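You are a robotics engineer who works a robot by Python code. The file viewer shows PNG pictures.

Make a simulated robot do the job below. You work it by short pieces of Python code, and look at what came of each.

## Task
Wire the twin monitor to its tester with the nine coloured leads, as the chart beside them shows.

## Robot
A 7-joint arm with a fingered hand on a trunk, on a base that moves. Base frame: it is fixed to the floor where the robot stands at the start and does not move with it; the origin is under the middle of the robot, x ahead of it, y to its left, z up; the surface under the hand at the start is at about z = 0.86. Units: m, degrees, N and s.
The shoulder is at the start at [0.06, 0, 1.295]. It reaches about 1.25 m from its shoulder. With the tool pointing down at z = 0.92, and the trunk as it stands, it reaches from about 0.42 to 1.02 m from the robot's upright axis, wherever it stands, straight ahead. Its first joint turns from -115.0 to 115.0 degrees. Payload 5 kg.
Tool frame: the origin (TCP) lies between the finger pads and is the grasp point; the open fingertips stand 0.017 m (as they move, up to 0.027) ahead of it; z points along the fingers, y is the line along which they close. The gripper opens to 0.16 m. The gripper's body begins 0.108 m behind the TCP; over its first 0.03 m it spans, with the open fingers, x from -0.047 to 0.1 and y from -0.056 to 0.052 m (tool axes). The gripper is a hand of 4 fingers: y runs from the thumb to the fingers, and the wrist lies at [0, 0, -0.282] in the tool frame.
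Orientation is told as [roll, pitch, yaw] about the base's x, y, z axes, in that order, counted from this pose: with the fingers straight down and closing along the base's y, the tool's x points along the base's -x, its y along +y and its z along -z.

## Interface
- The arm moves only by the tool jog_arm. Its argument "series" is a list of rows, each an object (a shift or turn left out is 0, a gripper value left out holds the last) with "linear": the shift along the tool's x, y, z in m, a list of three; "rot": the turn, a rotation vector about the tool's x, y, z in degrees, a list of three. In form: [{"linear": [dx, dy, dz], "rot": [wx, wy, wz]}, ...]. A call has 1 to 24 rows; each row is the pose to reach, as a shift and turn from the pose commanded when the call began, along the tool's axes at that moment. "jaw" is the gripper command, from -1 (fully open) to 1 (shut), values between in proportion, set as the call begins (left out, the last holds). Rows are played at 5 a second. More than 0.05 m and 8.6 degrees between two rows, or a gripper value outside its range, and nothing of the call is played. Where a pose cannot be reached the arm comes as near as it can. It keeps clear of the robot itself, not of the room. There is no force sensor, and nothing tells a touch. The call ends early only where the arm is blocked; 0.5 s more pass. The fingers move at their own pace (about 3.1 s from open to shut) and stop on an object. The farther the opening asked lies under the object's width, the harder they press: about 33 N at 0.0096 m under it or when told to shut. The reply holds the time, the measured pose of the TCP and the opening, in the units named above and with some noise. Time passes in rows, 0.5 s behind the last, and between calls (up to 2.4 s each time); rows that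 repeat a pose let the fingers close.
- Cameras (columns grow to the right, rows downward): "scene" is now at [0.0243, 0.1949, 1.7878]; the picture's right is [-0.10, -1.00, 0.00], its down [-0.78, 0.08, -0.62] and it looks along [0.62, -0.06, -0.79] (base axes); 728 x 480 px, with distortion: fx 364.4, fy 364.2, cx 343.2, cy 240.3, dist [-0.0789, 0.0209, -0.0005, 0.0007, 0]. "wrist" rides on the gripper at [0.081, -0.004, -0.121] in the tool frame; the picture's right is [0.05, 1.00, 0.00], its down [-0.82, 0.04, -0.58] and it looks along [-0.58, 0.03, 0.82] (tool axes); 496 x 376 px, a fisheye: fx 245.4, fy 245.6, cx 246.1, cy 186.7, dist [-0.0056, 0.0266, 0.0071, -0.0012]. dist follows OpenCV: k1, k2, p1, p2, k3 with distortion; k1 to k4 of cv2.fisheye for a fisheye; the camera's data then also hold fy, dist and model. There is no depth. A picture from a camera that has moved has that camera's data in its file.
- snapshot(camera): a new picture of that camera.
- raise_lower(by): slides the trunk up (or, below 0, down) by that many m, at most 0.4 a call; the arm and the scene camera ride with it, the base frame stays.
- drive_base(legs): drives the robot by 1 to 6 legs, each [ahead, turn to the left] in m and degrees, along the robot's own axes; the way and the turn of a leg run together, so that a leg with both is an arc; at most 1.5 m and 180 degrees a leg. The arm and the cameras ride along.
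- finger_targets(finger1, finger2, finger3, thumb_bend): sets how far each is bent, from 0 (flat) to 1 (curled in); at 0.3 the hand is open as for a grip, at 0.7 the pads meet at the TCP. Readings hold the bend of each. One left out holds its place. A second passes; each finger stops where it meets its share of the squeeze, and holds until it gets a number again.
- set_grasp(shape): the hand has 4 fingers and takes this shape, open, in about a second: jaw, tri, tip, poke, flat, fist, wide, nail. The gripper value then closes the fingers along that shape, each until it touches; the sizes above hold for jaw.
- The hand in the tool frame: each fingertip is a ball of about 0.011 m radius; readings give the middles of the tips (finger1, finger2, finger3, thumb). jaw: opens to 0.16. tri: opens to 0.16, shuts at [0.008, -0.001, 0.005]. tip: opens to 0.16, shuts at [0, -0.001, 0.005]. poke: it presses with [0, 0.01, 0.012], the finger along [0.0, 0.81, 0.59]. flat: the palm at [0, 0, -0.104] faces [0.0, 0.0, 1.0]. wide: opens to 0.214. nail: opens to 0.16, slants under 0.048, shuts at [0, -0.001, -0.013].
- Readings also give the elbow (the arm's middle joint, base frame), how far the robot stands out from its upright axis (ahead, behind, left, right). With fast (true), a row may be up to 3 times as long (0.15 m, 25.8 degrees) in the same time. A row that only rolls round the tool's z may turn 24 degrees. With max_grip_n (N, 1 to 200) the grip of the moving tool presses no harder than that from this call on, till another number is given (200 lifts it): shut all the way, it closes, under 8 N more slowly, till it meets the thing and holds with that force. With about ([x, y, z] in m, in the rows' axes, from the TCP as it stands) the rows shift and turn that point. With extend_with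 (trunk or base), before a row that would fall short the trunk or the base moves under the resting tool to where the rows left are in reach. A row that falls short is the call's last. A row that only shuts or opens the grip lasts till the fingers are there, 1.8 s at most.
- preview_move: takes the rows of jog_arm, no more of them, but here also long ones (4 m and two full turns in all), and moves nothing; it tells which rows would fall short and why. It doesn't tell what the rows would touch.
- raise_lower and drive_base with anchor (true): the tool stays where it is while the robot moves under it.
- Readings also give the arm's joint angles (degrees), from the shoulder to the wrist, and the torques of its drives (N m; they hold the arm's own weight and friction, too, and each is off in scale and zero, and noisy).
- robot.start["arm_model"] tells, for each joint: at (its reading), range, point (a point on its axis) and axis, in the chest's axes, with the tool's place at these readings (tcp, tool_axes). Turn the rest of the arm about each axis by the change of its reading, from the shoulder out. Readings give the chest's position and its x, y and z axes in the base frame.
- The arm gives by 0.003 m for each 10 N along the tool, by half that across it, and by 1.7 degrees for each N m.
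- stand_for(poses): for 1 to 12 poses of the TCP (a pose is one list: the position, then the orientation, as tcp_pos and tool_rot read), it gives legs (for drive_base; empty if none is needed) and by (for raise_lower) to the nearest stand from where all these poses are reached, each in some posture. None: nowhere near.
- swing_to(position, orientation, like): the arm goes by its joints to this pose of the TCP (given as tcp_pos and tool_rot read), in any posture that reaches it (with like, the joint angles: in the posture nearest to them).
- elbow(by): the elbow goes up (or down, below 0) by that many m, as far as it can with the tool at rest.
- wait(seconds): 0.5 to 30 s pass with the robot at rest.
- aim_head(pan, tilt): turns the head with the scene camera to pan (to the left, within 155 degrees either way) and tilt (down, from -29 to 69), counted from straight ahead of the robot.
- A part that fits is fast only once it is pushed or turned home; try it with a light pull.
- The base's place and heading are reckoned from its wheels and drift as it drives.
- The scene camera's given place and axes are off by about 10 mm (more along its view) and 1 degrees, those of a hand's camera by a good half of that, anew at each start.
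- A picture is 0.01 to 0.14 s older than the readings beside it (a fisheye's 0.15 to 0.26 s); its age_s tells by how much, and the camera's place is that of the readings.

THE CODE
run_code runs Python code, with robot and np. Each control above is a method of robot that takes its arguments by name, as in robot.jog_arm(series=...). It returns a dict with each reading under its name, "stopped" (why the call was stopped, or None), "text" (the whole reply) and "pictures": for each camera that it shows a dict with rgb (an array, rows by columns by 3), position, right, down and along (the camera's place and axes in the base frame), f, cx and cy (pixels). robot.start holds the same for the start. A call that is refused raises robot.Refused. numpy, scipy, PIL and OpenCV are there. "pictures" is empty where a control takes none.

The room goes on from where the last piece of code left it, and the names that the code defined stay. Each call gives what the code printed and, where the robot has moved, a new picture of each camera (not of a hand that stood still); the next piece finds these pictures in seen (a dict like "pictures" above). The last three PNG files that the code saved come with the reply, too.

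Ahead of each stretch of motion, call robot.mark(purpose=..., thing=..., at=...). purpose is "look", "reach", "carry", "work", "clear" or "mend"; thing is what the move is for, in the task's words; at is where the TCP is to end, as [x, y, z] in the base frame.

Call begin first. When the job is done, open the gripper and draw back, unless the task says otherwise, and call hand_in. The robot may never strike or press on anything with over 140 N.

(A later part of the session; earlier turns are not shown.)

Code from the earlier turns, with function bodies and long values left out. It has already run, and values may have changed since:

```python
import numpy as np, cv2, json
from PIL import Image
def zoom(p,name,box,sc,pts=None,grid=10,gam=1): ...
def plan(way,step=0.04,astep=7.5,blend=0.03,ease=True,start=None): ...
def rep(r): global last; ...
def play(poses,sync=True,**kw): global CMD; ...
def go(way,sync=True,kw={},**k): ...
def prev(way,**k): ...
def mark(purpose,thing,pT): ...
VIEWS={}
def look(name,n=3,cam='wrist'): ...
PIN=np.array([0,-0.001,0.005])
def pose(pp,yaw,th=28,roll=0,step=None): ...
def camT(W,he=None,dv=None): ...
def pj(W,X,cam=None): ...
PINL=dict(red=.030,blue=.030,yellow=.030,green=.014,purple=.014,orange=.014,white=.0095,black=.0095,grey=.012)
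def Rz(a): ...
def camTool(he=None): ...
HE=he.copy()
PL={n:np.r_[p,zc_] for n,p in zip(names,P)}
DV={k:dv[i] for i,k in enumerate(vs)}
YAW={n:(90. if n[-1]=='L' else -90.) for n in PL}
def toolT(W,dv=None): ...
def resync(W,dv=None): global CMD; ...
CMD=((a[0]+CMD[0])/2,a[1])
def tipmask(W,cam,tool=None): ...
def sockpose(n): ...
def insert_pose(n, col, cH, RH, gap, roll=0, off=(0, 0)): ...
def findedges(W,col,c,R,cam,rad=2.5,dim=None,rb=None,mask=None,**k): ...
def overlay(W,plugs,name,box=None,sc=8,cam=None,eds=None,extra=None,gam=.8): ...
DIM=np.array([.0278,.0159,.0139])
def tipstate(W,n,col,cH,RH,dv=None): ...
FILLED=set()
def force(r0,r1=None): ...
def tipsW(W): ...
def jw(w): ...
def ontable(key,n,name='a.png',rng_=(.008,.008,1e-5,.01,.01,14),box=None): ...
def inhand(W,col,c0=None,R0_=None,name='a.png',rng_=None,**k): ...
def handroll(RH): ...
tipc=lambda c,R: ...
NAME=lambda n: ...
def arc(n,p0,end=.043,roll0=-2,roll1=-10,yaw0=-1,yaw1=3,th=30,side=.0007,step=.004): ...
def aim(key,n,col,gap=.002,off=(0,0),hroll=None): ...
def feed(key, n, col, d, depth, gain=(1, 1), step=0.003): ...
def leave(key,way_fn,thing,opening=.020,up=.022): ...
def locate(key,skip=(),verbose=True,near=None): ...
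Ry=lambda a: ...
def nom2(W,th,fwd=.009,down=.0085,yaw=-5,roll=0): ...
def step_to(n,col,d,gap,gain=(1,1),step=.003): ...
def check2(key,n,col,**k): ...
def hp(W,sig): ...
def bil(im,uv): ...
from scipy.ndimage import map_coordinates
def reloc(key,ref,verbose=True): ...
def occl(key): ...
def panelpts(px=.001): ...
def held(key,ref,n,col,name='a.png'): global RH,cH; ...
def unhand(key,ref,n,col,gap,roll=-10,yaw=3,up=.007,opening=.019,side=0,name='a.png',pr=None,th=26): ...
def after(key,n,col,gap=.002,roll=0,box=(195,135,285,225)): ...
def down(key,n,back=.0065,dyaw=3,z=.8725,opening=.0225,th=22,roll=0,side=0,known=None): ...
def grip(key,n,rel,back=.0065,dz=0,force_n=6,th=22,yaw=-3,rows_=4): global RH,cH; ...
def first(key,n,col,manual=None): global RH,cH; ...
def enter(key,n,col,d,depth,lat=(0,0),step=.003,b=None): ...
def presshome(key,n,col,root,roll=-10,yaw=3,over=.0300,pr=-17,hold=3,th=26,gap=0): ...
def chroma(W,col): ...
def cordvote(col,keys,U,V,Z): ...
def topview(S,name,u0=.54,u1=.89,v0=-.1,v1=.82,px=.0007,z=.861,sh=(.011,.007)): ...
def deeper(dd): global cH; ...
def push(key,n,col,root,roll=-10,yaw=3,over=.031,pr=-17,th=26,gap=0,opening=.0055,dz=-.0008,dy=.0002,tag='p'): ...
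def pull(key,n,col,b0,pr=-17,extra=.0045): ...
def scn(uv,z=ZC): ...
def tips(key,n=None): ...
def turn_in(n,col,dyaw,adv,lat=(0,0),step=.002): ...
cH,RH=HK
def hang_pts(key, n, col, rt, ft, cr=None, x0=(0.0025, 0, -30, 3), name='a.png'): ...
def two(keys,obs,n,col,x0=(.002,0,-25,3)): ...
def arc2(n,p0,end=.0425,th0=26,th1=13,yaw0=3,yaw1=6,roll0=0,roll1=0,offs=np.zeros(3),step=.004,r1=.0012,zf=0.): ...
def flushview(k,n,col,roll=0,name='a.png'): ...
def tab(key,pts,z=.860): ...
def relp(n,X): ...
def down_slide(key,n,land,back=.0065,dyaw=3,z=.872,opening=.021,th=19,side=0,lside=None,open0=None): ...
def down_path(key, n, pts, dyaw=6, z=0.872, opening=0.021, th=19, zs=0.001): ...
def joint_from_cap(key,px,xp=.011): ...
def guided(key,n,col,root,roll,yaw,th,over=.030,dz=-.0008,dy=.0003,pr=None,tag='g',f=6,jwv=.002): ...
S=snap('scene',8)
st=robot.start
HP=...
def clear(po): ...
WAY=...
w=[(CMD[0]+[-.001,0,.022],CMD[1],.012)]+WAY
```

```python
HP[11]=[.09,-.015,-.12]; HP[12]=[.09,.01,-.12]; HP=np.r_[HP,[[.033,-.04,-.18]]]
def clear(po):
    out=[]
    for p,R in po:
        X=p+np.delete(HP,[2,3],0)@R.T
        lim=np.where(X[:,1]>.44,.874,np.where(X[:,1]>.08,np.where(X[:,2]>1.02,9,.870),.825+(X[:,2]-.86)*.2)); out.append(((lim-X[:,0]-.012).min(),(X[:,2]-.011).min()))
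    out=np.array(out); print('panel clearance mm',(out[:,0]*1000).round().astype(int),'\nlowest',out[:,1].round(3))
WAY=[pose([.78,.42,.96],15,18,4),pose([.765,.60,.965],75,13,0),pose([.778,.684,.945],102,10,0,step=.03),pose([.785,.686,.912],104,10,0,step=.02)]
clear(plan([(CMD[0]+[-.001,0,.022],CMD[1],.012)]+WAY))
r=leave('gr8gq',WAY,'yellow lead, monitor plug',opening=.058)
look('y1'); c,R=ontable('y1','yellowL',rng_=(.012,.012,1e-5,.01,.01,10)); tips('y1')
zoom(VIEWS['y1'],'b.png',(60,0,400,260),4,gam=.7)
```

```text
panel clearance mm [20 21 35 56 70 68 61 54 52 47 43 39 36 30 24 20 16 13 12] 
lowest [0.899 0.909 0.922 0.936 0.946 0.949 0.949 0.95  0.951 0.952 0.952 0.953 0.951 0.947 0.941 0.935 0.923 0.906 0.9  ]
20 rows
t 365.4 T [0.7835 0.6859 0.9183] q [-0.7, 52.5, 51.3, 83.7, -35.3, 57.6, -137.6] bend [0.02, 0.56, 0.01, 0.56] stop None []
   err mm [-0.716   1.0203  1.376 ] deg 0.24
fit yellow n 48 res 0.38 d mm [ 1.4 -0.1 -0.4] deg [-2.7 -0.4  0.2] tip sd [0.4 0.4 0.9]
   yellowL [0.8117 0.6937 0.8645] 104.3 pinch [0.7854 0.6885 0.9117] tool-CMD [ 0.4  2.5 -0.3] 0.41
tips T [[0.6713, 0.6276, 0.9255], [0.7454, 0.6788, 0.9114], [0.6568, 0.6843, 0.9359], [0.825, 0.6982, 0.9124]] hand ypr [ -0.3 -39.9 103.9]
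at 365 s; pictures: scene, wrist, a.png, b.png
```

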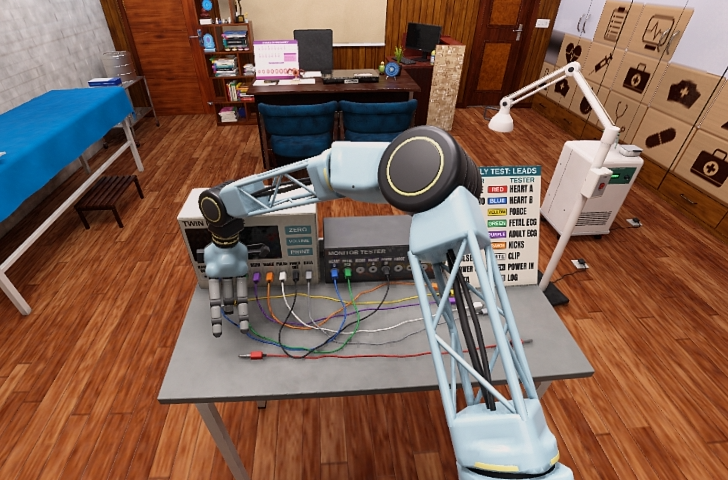

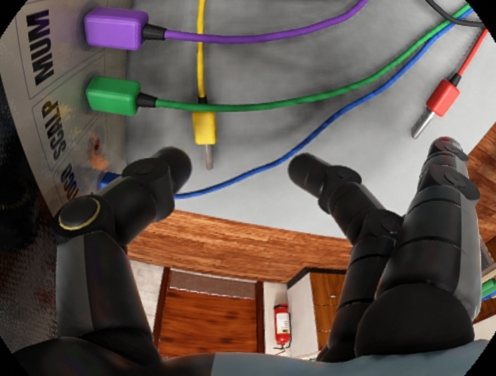

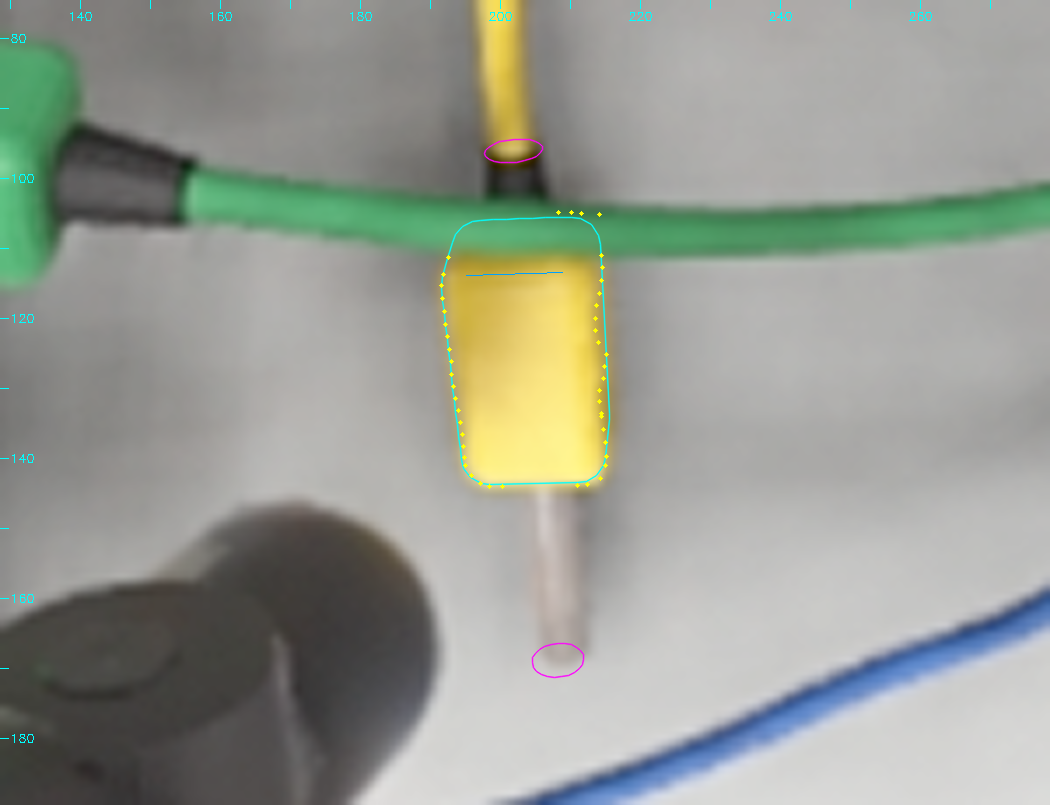

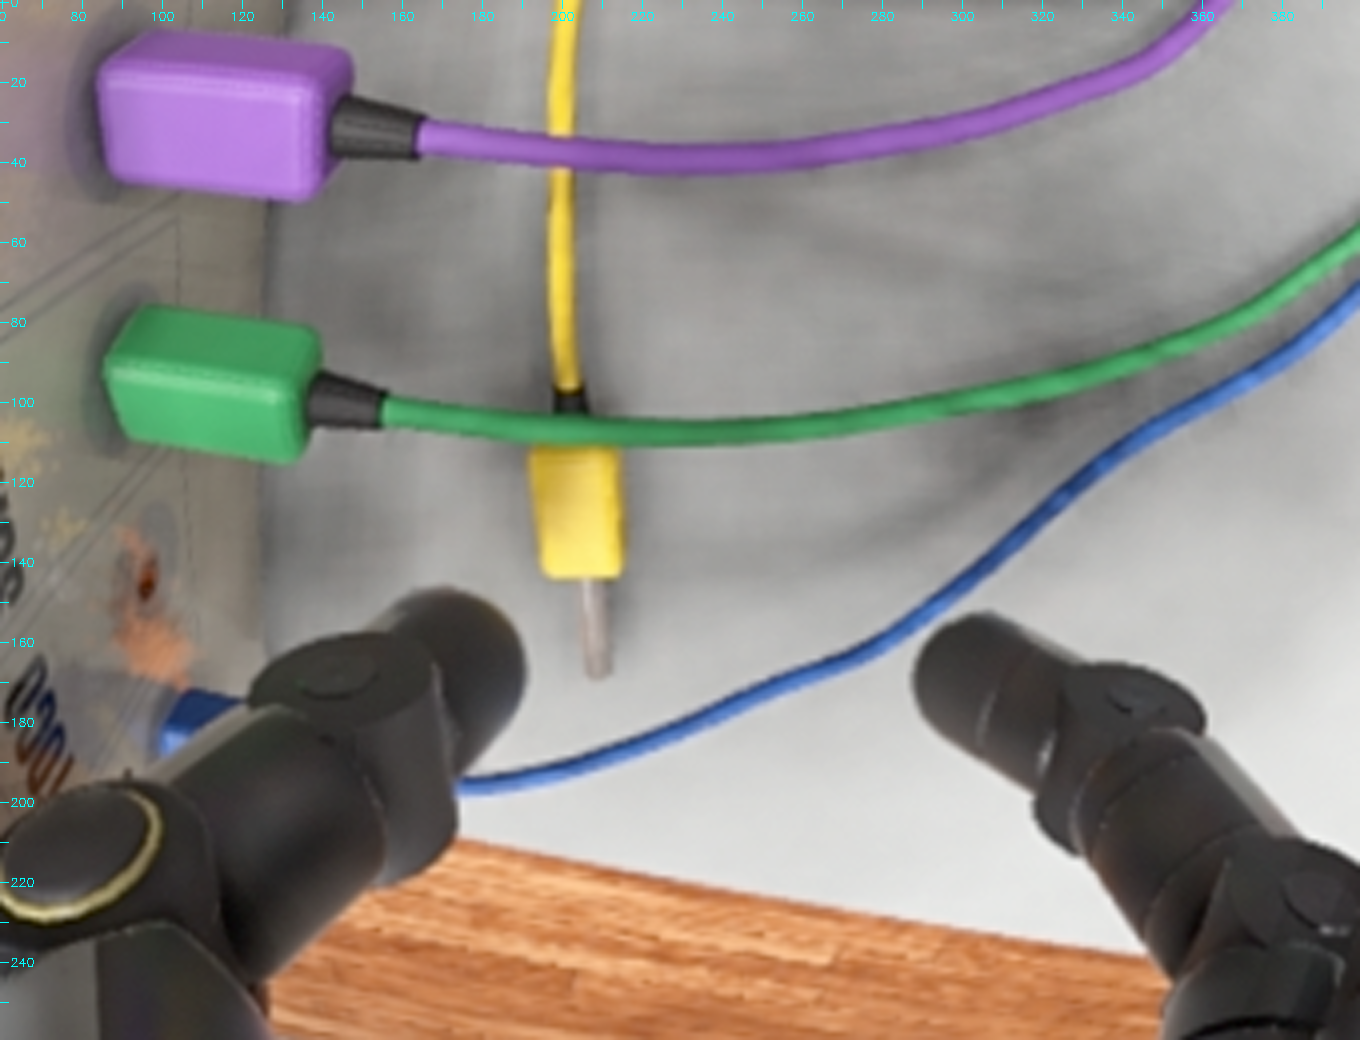

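```python
def rayT(key,q):
    W=VIEWS[key]; cam=camT(W,HE,DV[key]); a=tab(key,[q],z=.86)[0]; return cam[0],(a-cam[0])/(cam[0][2]-.86)
def tri(key,pts,col,sh=(.011,.007)):
    im=cv2.GaussianBlur(S['rgb'].astype(float),(0,0),.6); cs=camT(S,np.zeros(6))
    sc={'blue':im[...,2]-im[...,0],'green':im[...,1]-im[...,0],'purple':im[...,2]-im[...,1]}[col]
    for q in pts:
        o,d=rayT(key,q); zs=np.arange(.855,.92,.001); X=o+(o[2]-zs)[:,None]*d; uv=pj(S,X-[sh[0],sh[1],0],cs); v=map_coordinates(sc,[uv[:,1],uv[:,0]],order=1); i=v.argmax(); print(col,q,X[i].round(4),round(v[i]))
tri('y1',[(180,196.5),(200,192),(225,181.5),(250,172),(275,162),(300,143),(325,122),(350,104)],'blue')
tri('y1',[(160,102),(200,107),(240,107),(280,103),(320,95),(350,86)],'green')
```

```text
blue (180, 196.5) [0.8174 0.7237 0.912 ] 48
blue (200, 192) [0.8044 0.7196 0.908 ] 56
blue (225, 181.5) [0.7886 0.7137 0.899 ] 55
blue (250, 172) [0.7732 0.7036 0.895 ] 56
blue (275, 162) [0.757  0.6954 0.888 ] 56
blue (300, 143) [0.7429 0.6795 0.88  ] 50
blue (325, 122) [0.7302 0.6603 0.874 ] 48
blue (350, 104) [0.7166 0.6423 0.869 ] 49
green (160, 102) [0.8352 0.6556 0.911 ] 29
green (200, 107) [0.8139 0.6518 0.915 ] 38
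green (240, 107) [0.7942 0.6509 0.907 ] 40
green (280, 103) [0.7722 0.6474 0.896 ] 34
green (320, 95) [0.7481 0.6384 0.886 ] 43
green (350, 86) [0.7273 0.6282 0.876 ] 37
at 365 s; pictures: none, as the robot has not moved
```

```python
zoom(VIEWS['y1'],'a.png',(20,130,200,300),6,gam=.55)
locate('y1'); a=toolT(VIEWS['y1'],DV['y1'])
for xp in(.012,.015):
    J=joint_from_cap('y1',(79,212),xp); O=joint_from_cap('y1',(53.5,222),xp-.002); print(xp,J.round(4),O.round(4),'u of outline',(a[0]+a[1]@(O+[xp,0,0])).round(4),'panel',sockpose('M2')[0].round(4))
print(last['fingertips'])
```

```text
locate [] dv [0. 0. 0. 0. 0. 0.] res px None
0.012 [ 0.     -0.0704 -0.0526] [ 0.     -0.0833 -0.0585] u of outline [0.8705 0.6858 0.9726] panel [0.875  0.6921 0.911 ]
0.015 [ 0.     -0.0671 -0.0557] [ 0.     -0.0796 -0.0613] u of outline [0.8677 0.6815 0.9748] panel [0.875  0.6921 0.911 ]
[[0.0292, 0.1242, -0.0146], [0.0, 0.0402, 0.0052], [-0.0302, 0.1249, -0.0148], [-0.0002, -0.0417, 0.0045]]
at 365 s; pictures: a.png
```

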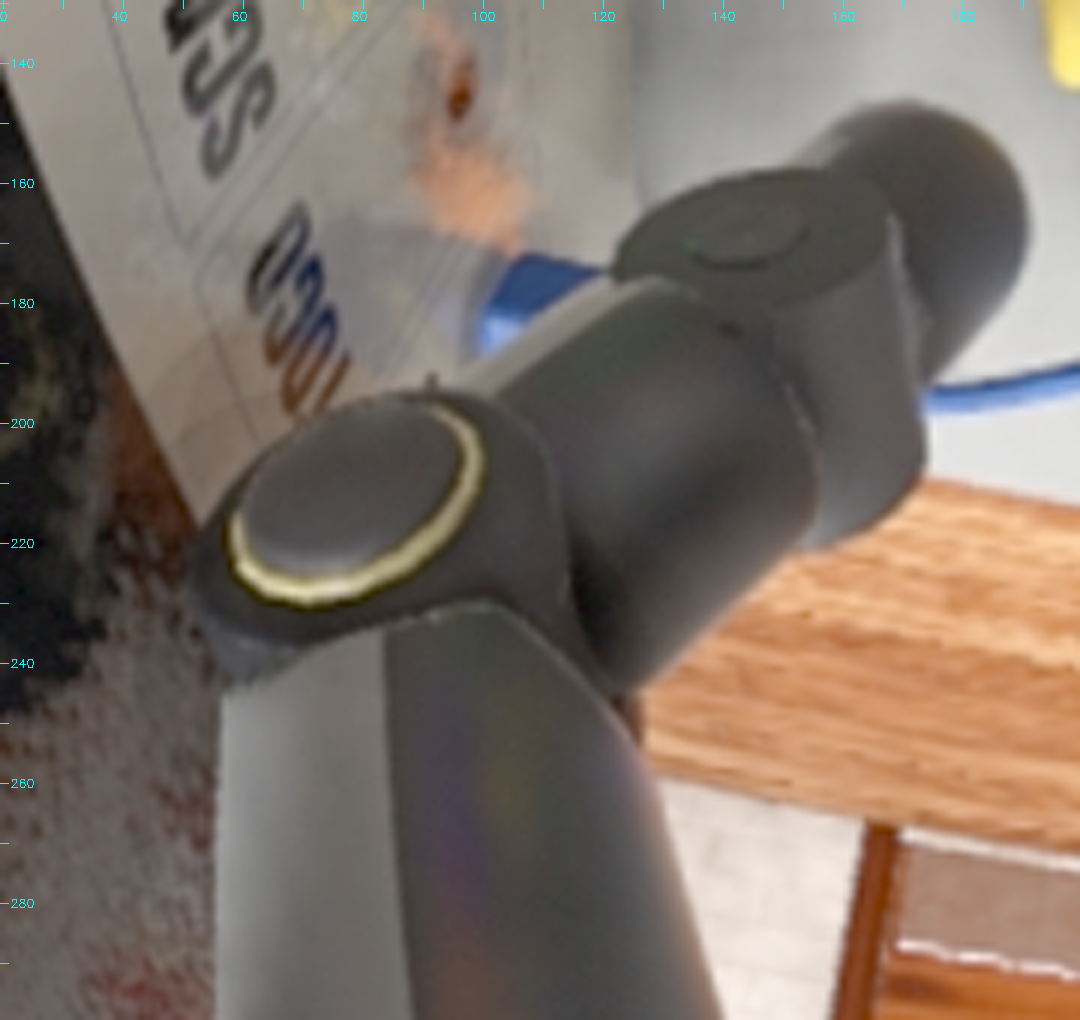

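```python
resync(VIEWS['y1'],DV['y1']); Q=Rz(YAW['yellowL'])
cen=np.r_[(PL['yellowL']+Q@[-.005,.0222,0])[:2],.8762]; print(cen)
way=[pose(cen+[0,0,.022],102.5,10,-4,step=.01),pose(cen+[0,0,.008],102,10,-4,step=.008),pose(cen,102,10,-4,step=.004)]; b0=last
mark('reach','yellow lead, monitor plug',way[-1][0]); go(way,sync=False); force(b0)
look('y2'); DV['y2']=np.zeros(6); c,R=ontable('y2','yellowL',rng_=(.004,.004,1e-5,.01,.01,5)); tips('y2')
```

```text
[0.7915 0.6834 0.8762]
t 367.3 T [0.7895 0.6807 0.8844] q [-0.8, 52.4, 48.6, 87.8, -38.5, 49.8, -134.2] bend [0.02, 0.56, 0.01, 0.56] stop None []
   err mm [-0.8762 -1.5606  3.3577] deg 0.1
   force on hand (u,v,z) N [-0.9  0.3 -0.5]
fit yellow n 51 res 0.11 d mm [-1.   0.6  1.1] deg [-0.8 -1.1  0.2] tip sd [0.4 0.3 0.6]
   yellowL [0.8114 0.6919 0.866 ] 105.3 pinch [0.7922 0.6822 0.8779] tool-CMD [ 0.7 -1.2  1.7] 0.12
tips T [[0.6758, 0.6245, 0.8831], [0.7534, 0.6739, 0.8744], [0.6622, 0.6813, 0.8937], [0.8318, 0.6907, 0.8813]] hand ypr [ -5.3 -40.  105.5]
at 367 s; pictures: scene, wrist, a.png
```

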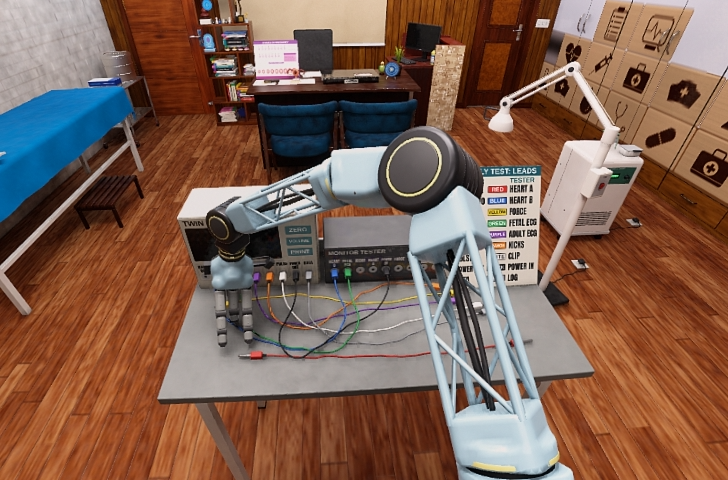

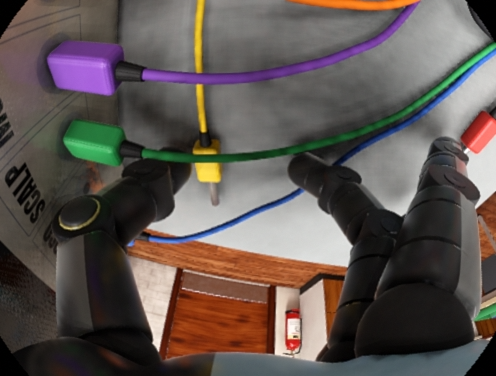

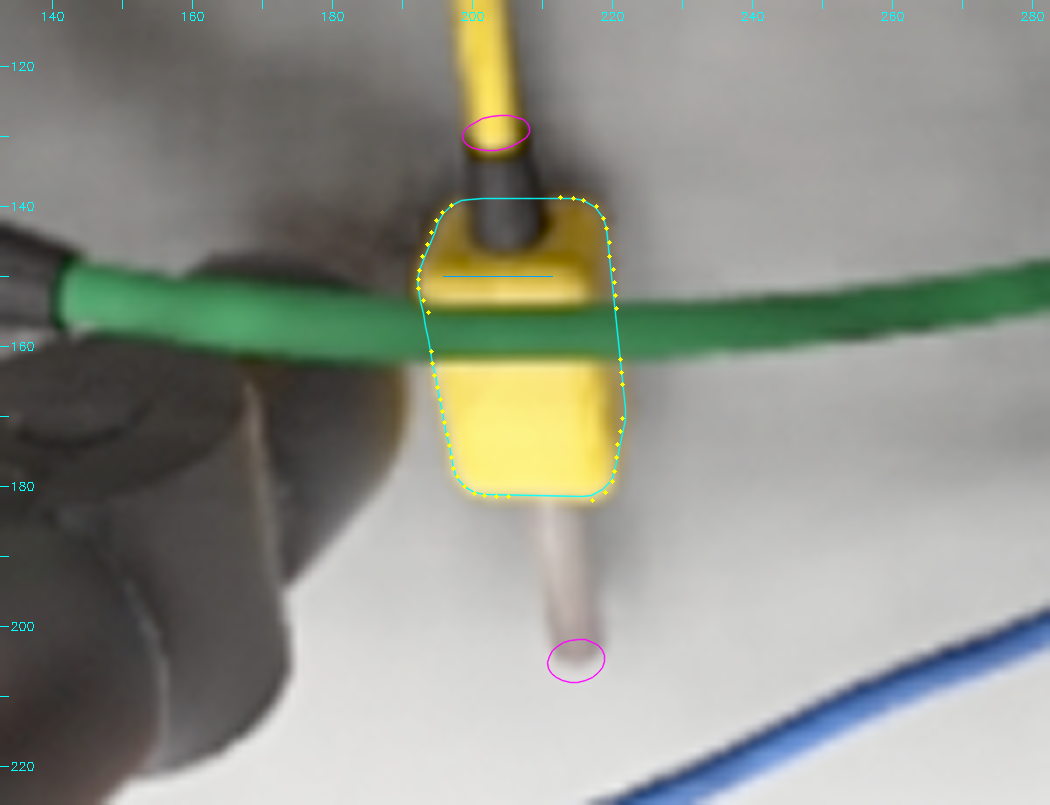

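```python
L=Q[:,1]; c1=np.r_[(cen+.0015*L)[:2],.8738]; c2=np.r_[(cen+.009*L+.0005*Q[:,0])[:2],.8732]
mark('reach','yellow lead, monitor plug',pose(c2,104,10)[0])
play([pose(c1,102,10,-2),pose(c1*.6+c2*.4,103,10,-1),pose(c2,104,10,0)],sync=False)
play([CMD]*3,sync=False,jaw=jw(.0215),max_grip_n=7); force(b0)
look('y3'); DV['y3']=np.zeros(6); PL['yellowL']=PL['yellowL']+.026*L; c,R=ontable('y3','yellowL',rng_=(.008,.008,1e-5,.01,.01,16)); tips('y3')
a=toolT(VIEWS['y3'],DV['y3']); rel=Rz(YAW['yellowL']).T@(c-a[0]-a[1]@PIN); print((rel*1000).round(1))
```

```text
t 368.4 T [0.7812 0.6785 0.8798] q [-0.6, 54.3, 49.9, 85.6, -36.6, 54.6, -137.5] bend [0.02, 0.56, 0.01, 0.56] stop None []
   err mm [-0.6741 -2.0326  1.676 ] deg 0.1
t 371.2 T [0.7813 0.6785 0.8806] q [-0.6, 54.3, 49.9, 85.4, -36.6, 54.6, -137.5] bend [0.02, 0.65, 0.01, 0.65] stop None []
   err mm [-0.5408 -2.0798  2.476 ] deg 0.0
   force on hand (u,v,z) N [ 0.2  1.1 -1.1]
fit yellow n 52 res 0.1 d mm [-3.6  0.3  1.3] deg [ 0.3 -1.3  3.8] tip sd [0.5 0.3 0.7]
   yellowL [0.7825 0.6887 0.8662] 106.6 pinch [0.7843 0.6793 0.8751] tool-CMD [ 1.6 -2.3  1.9] 0.17
tips T [[0.6708, 0.6168, 0.8893], [0.7631, 0.6744, 0.8742], [0.6557, 0.6744, 0.8998], [0.8059, 0.6849, 0.876]] hand ypr [  0.  -39.8 104. ]
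[ 9.5 -1.  -8.9]
at 371 s; pictures: scene, wrist, a.png
```

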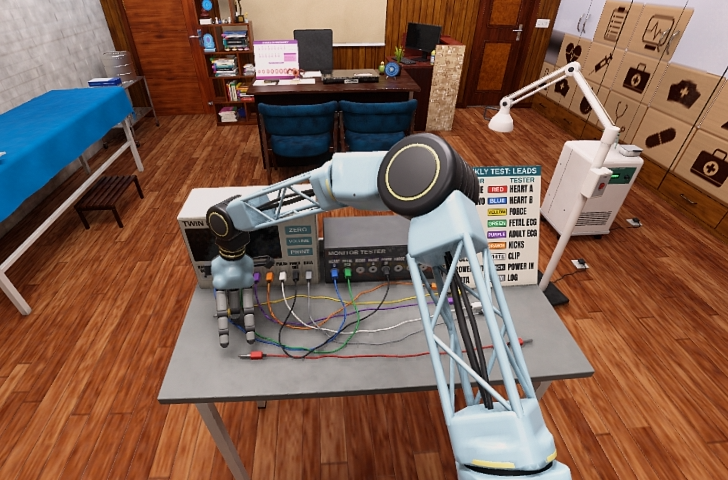

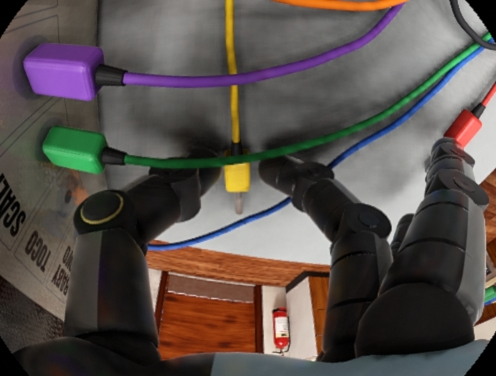

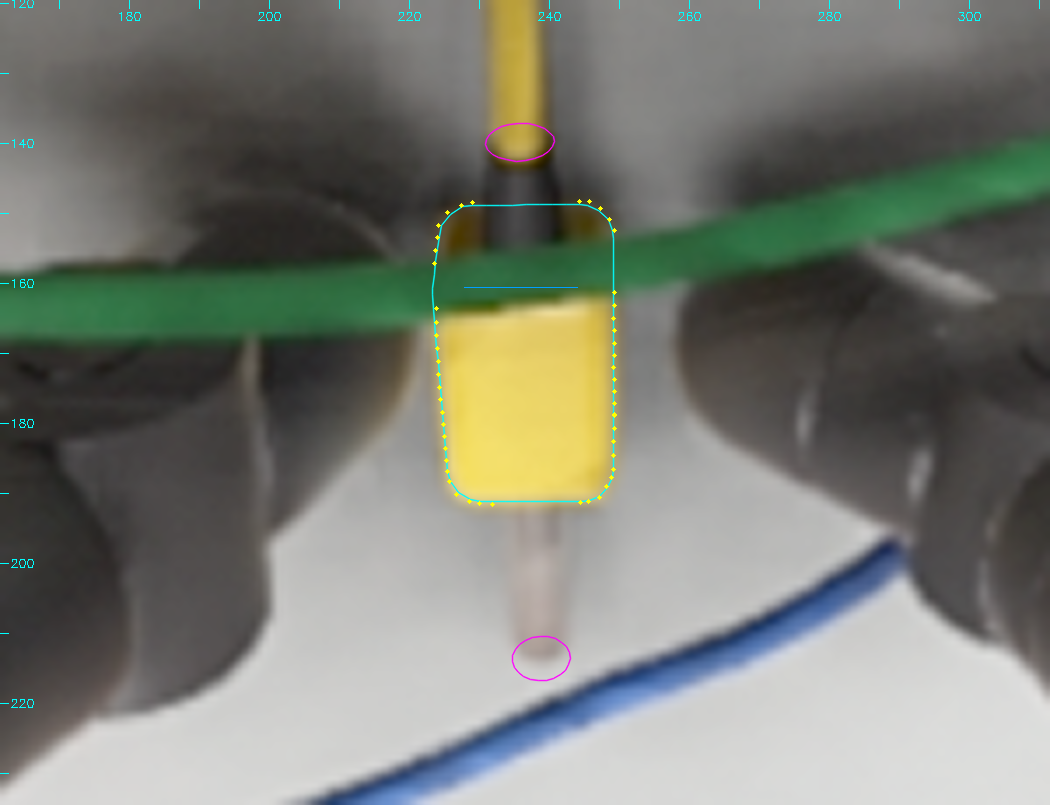

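```python
def grip2(key,n,rel,back=.0065,dz=0,force_n=6,th=22,yaw=-3,dpsi=0,pre=1):
    global cH,RH
    mv=Rz(YAW[n])@np.array([rel[0]-back,rel[1],0])+[0,0,dz]; b0=last; R1=Rz(dpsi)@CMD[1]; p1=CMD[0]+CMD[1]@PIN+mv-R1@PIN
    mark('reach',NAME(n),p1)
    play([(p1,R1)]*4,sync=False,jaw=jw(.006),max_grip_n=force_n); force(b0)
    W=look(key); cH,RH=inhand(W,n[:-1],*nom2(W,th,fwd=back,yaw=yaw),sig=(.002,.002,.002,3,2,4),rads=(2.5,2,1.5,1.2))
grip2('y4','yellowL',rel,back=.0065,dz=-.0012,th=10,yaw=-2,dpsi=5)
```

```text
t 372.4 T [0.7825 0.6814 0.8796] q [-0.5, 55.4, 51.0, 84.4, -37.4, 56.1, -142.5] bend [0.12, 0.67, 0.12, 0.67] stop None []
   err mm [ 0.3914 -2.1877  2.676 ] deg 0.44
   force on hand (u,v,z) N [ 1.3 -0.3  0.6]
fit yellow n 34 res 0.14 d mm [ 1.5 -0.   1.6] deg [ 0.1 -1.1  1.1] tip sd [0.6 0.6 0.8]
  centre from pinch (plug axes) mm [ 8.1  0.8 -6.9] rpy in hand [  0.4 -21.1  -0.9] tip dist 36.2
at 372 s; pictures: scene, wrist, a.png
```

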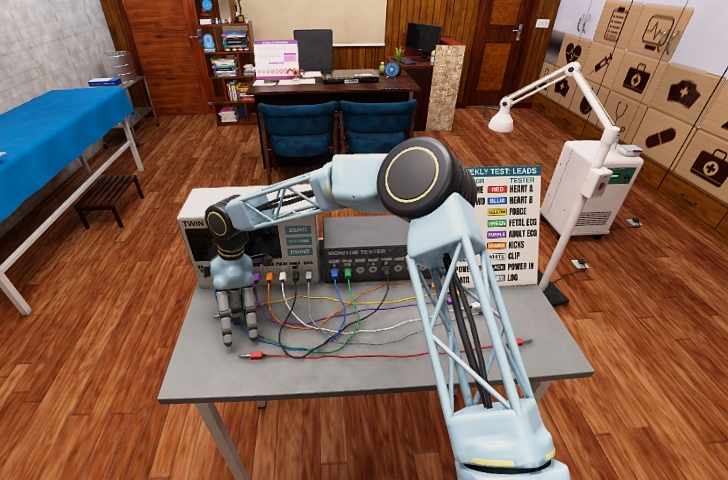

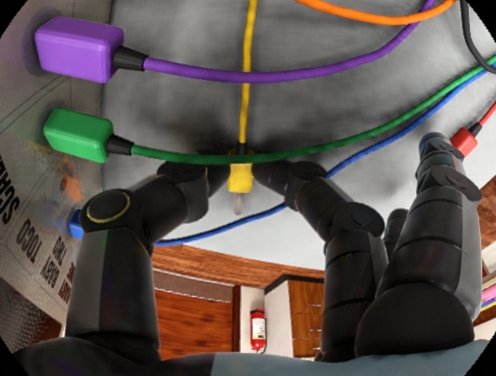

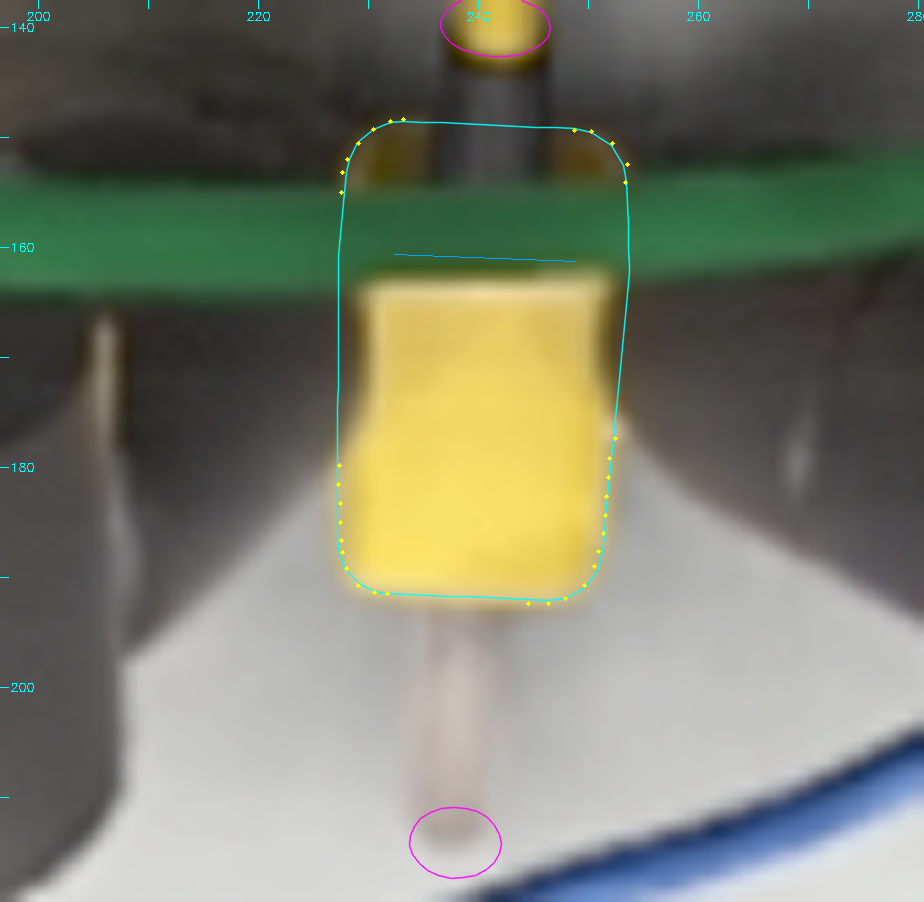

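```python
TH=10
tgt=insert_pose('M2','yellow',cH,RH,.007,roll=0+handroll(RH)); print(tgt[0]+tgt[1]@PIN)
p=CMD[0]+CMD[1]@PIN; print(p)
way=[pose(p+[0,0,.006],107,10,0,step=.004),pose([.785,.685,.885],80,10,0),pose([.787,.686,.894],50,10,0),pose([.791,.688,.911],25,10,0),pose([.800,.691,.920],5,9.5,0),(tgt[0],tgt[1],.008)]
clear(plan(way)); prev(way)
mark('carry','yellow lead, monitor plug',way[-1][0]); go(way,sync=False)
d,e=first('y5','M2','yellow'); tips('y5','M2')
```

```text
[0.8163 0.6912 0.918 ]
[0.7827 0.6848 0.872 ]
panel clearance mm [15 14 13 13 13 15 17 21 26 30 31 33 35 37 38 38 34 24 20] 
lowest [0.861 0.865 0.867 0.869 0.871 0.873 0.875 0.878 0.88  0.883 0.887 0.892 0.897 0.901 0.904 0.907 0.907 0.906 0.906]
19 rows
every row is in reach
fingertips at the last pose, as now bent (base frame): [[1.052, 0.387, 0.926], [1.04, 0.287, 0.919], [1.106, 0.362, 0.935], [1.025, 0.255, 0.921]]
t 376.7 T [0.8148 0.6905 0.9244] q [-23.6, 43.2, 18.4, 81.9, -22.6, 51.0, -40.4] bend [0.17, 0.67, 0.16, 0.67] stop None []
   err mm [-0.6673 -1.7068  1.4882] deg 0.42
locate ['M2'] dv [-0.2  0.8 -0.2  1.8  0.9  2.4] res px 0.06
fit yellow n 40 res 0.23 d mm [ 0.7  0.2 -0.8] deg [-0.9  0.1  0.5] tip sd [0.6 0.4 0.9]
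  centre from pinch (plug axes) mm [ 9.   1.3 -7.5] rpy in hand [ -1.7 -21.6  -1.6] tip dist 36.1
tip - socket (in,left,up) mm [-7.8 -1.   0.1] roll,pitch,yaw [-1.8 -0.4 -0.2] body gap 37.8
   tool-CMD [-1.8 -1.   0.6]
tips T [[0.7826, 0.799, 0.9218], [0.8141, 0.7089, 0.9165], [0.8414, 0.7991, 0.9306], [0.8143, 0.6728, 0.9197]] hand ypr [  0.6 -38.8   0.3]
ball surface to panel mm [82.6 50.1 23.7 49.5]
at 377 s; pictures: scene, wrist, a.png
```

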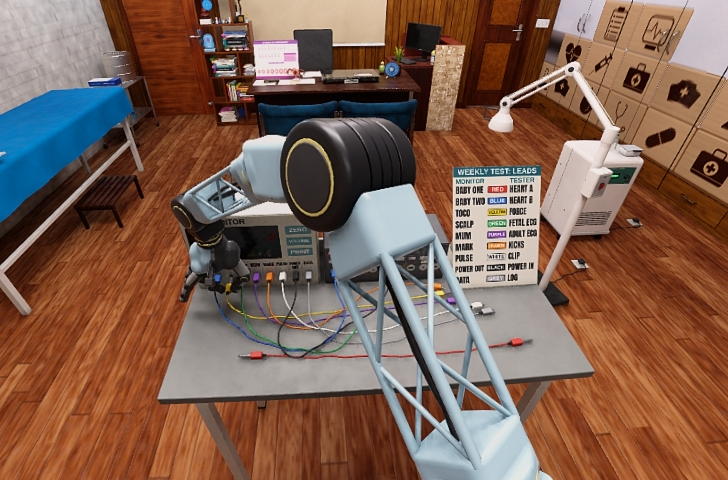

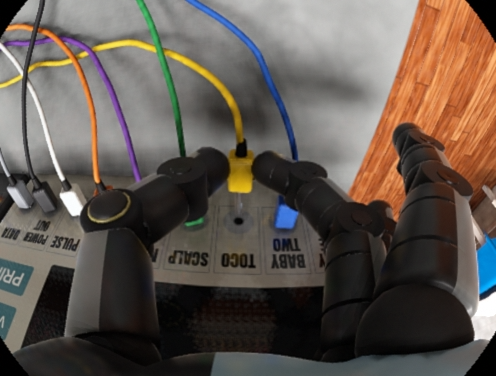

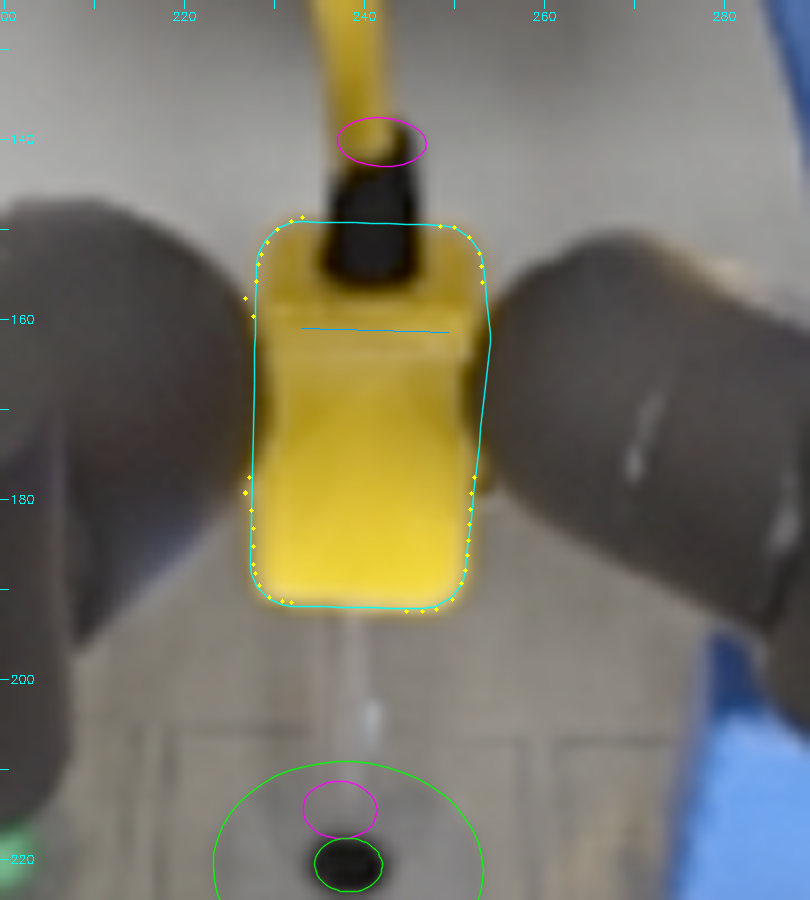

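```python
def held(key,ref,n,col,name='a.png'):
    global cH,RH
    W=look(key,n=6); dv=reloc(key,ref); a=toolT(W,dv)
    cH,RH=inhand(W,col,cH,RH,sig=(.0008,.0008,.0008,2,2,2),name=None,rads=(2.5,2,1.5)); d,e=tipstate(W,n,col,cH,RH,dv); print('   tool-CMD',((a[0]-CMD[0])*1000).round(1))
    u,v=pj(W,sockpose(n)[0],camT(W,HE,dv))[0]; v=int(v)
    A=overlay(W,[(col,cH,RH)],None,(210,v+16-90,270,v+16),9,camTool(),[findedges(W,col,cH,RH,camTool(),1.5,mask=tipmask(W,None))],extra=(camT(W,HE,dv),[n]),gam=.6)
    B=zoom(W,None,(int(u)-15,v-17,int(u)+15,v+13),27,gam=.8,grid=2)
    Image.fromarray(np.hstack([A,B])).save(name); print('   hole px',round(u,1),round(pj(W,sockpose(n)[0],camT(W,HE,dv))[0][1],1),'tip px',pj(W,cH+RH[:,0]*(DIM[0]/2+PINL[col]),camTool())[0].round(1)); return d,e
aim('y5','M2','yellow',gap=.0015)
d,e=held('y6','y5','M2','yellow')
```

```text
t 377.6 T [0.8205 0.6904 0.9259] q [-23.2, 44.0, 18.6, 80.4, -22.3, 52.0, -41.2] bend [0.14, 0.67, 0.14, 0.67] stop None []
   err mm [ 0.3714 -1.5717  2.1011] deg 0.29
   force on hand (u,v,z) N [ 0.3 -0.3  1. ]
reloc y6 on y5 n 2500 corr 0.94 dv [-1.9  0.1  0.6  4.6  2.4  2.5]
fit yellow n 39 res 0.18 d mm [-0. -0. -0.] deg [ 0.1 -0.2 -0.1] tip sd [0.4 0.3 0.8]
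  centre from pinch (plug axes) mm [ 9.   1.3 -7.5] rpy in hand [ -1.6 -21.9  -1.7] tip dist 36.1
tip - socket (in,left,up) mm [-0.4 -2.2  0.4] roll,pitch,yaw [-1.6 -0.1 -0.3] body gap 30.4
   tool-CMD [ 1.1 -2.   0.4]
   hole px 240.0 214.6 tip px [237.2 214.6]
at 378 s; pictures: scene, wrist, a.png
```

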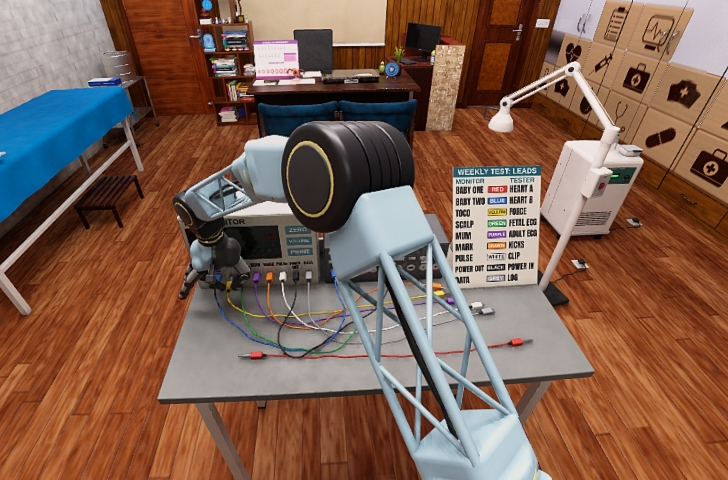

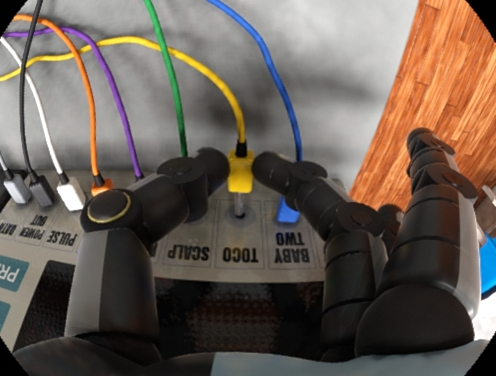

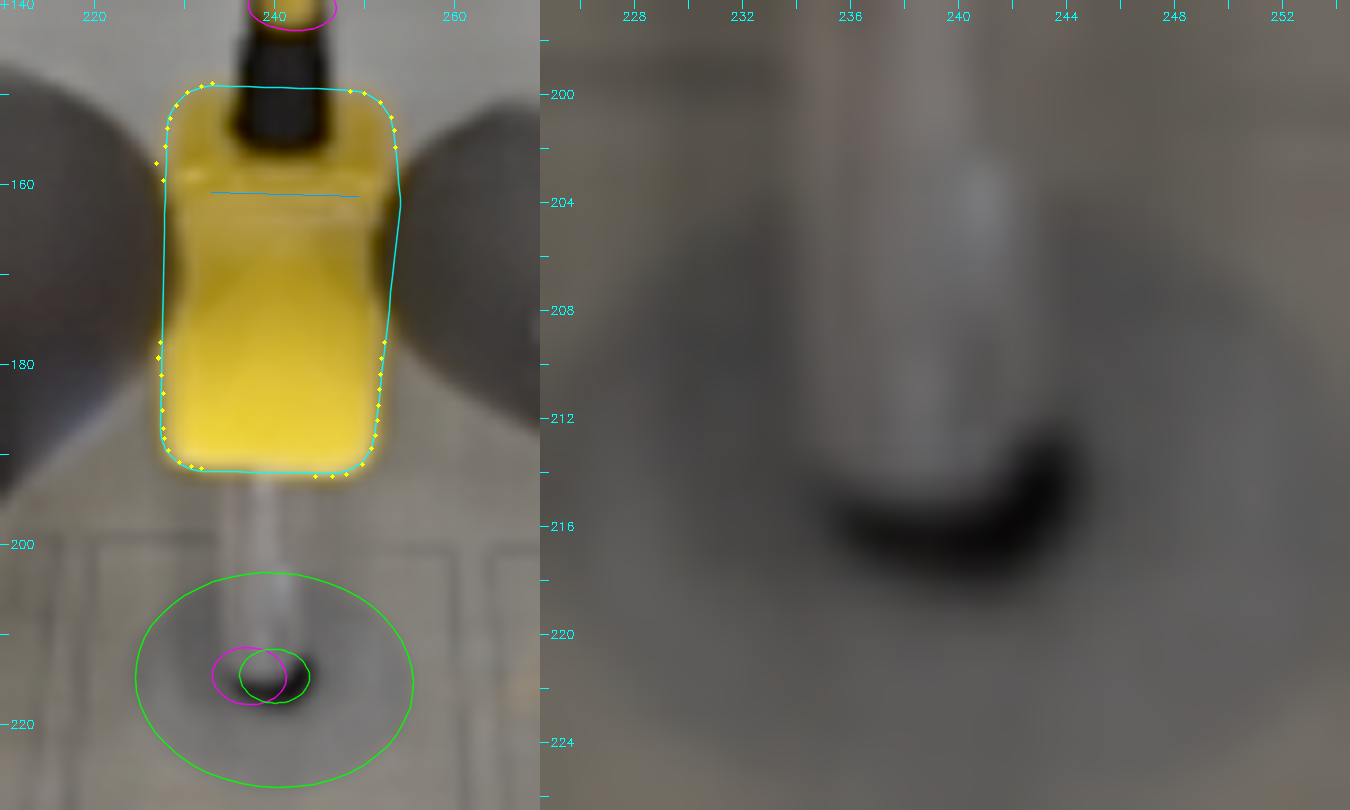

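```python
b0,d,e=enter('y7','M2','yellow',d,.005,lat=(.0011,.0003)); tips('y7','M2')
```

```text
t 378.5 T [0.8259 0.6923 0.9242] q [-23.2, 44.6, 18.6, 79.3, -22.3, 52.5, -41.5] bend [0.14, 0.67, 0.14, 0.67] stop None []
   err mm [ 0.3995 -0.7007  0.1011] deg 0.22
   force on hand (u,v,z) N [-1.   0.5 -0.9]
reloc y7 on y5 n 2500 corr 0.92 dv [-2.2 -0.6  1.7  4.9 -0.9  1.6]
fit yellow n 39 res 0.17 d mm [-0.2 -0.1  0.2] deg [ 0.2 -0.4 -0.2] tip sd [0.4 0.4 0.8]
  centre from pinch (plug axes) mm [ 8.8  1.2 -7.5] rpy in hand [ -1.3 -22.3  -1.9] tip dist 36.1
tip - socket (in,left,up) mm [ 4.1 -0.7  1.5] roll,pitch,yaw [-1.5 -0.6 -0.5] body gap 25.9
   tool-CMD [ 0.4 -1.3  0.6]
   hole px 238.1 210.1 tip px [236.9 215. ]
tips T [[0.7944, 0.8024, 0.9245], [0.8263, 0.7094, 0.9178], [0.8543, 0.8014, 0.9333], [0.8265, 0.6733, 0.921]] hand ypr [  0.7 -38.3   0.2]
ball surface to panel mm [70.9 37.9 10.9 37.3]
at 378 s; pictures: scene, wrist, a.png
```

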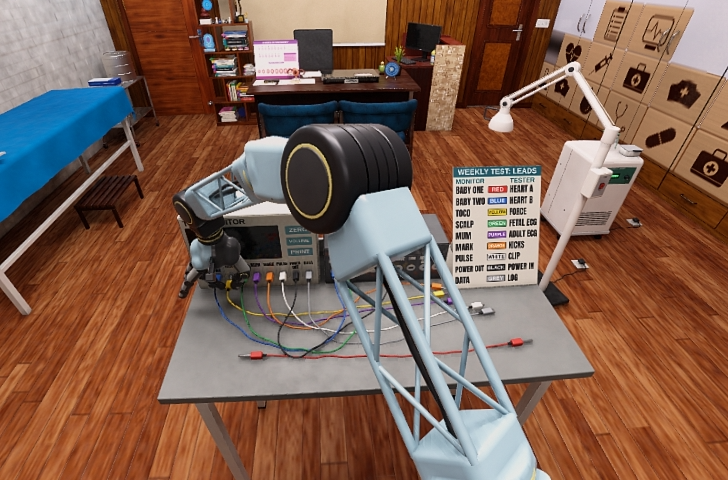

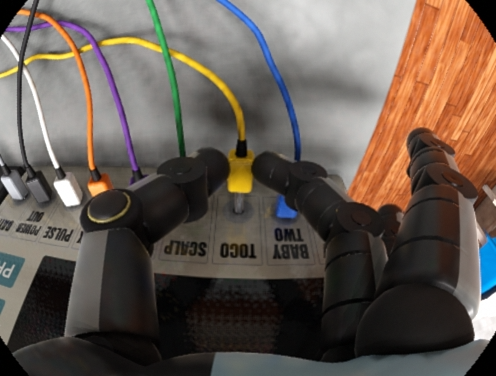

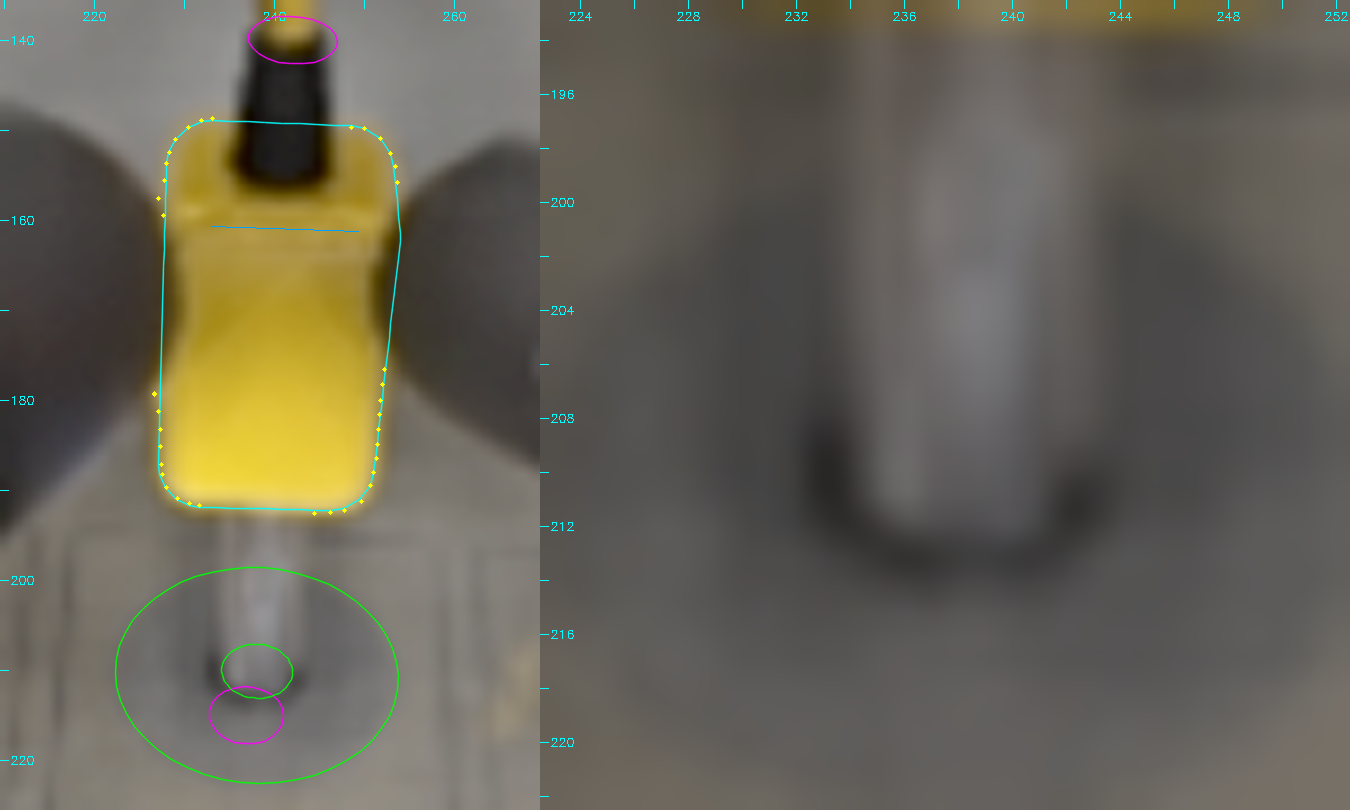

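```python
_,d,e=enter('y8','M2','yellow',d,.0115,lat=(0,-.0004),step=.004,b=b0); tips('y8','M2')
```

```text
t 379.5 T [0.8327 0.691  0.9255] q [-23.0, 45.2, 18.7, 78.1, -22.2, 53.1, -42.1] bend [0.14, 0.67, 0.14, 0.67] stop None []
   err mm [-0.1385 -1.9101  1.8011] deg 0.22
   force on hand (u,v,z) N [-4.7 -0.9  0.2]
reloc y8 on y5 n 2500 corr 0.96 dv [-0.5 -0.3  0.9  2.6 -1.5  1.5]
fit yellow n 40 res 0.22 d mm [-0.7 -0.2  0.5] deg [-0.5 -0.6 -0.7] tip sd [0.4 0.4 0.8]
  centre from pinch (plug axes) mm [ 8.   1.2 -7. ] rpy in hand [ -1.5 -23.   -2.7] tip dist 36.1
tip - socket (in,left,up) mm [10.8 -1.4  2. ] roll,pitch,yaw [-2.  -1.3 -1.2] body gap 19.2
   tool-CMD [ 0.4 -1.3  0.5]
   hole px 238.3 204.0 tip px [236.  215.4]
tips T [[0.8016, 0.8023, 0.9239], [0.8336, 0.7094, 0.9173], [0.8616, 0.8014, 0.9328], [0.8339, 0.6732, 0.9204]] hand ypr [  0.7 -38.4   0.3]
ball surface to panel mm [63.6 30.6  3.7 30. ]
at 379 s; pictures: scene, wrist, a.png
```

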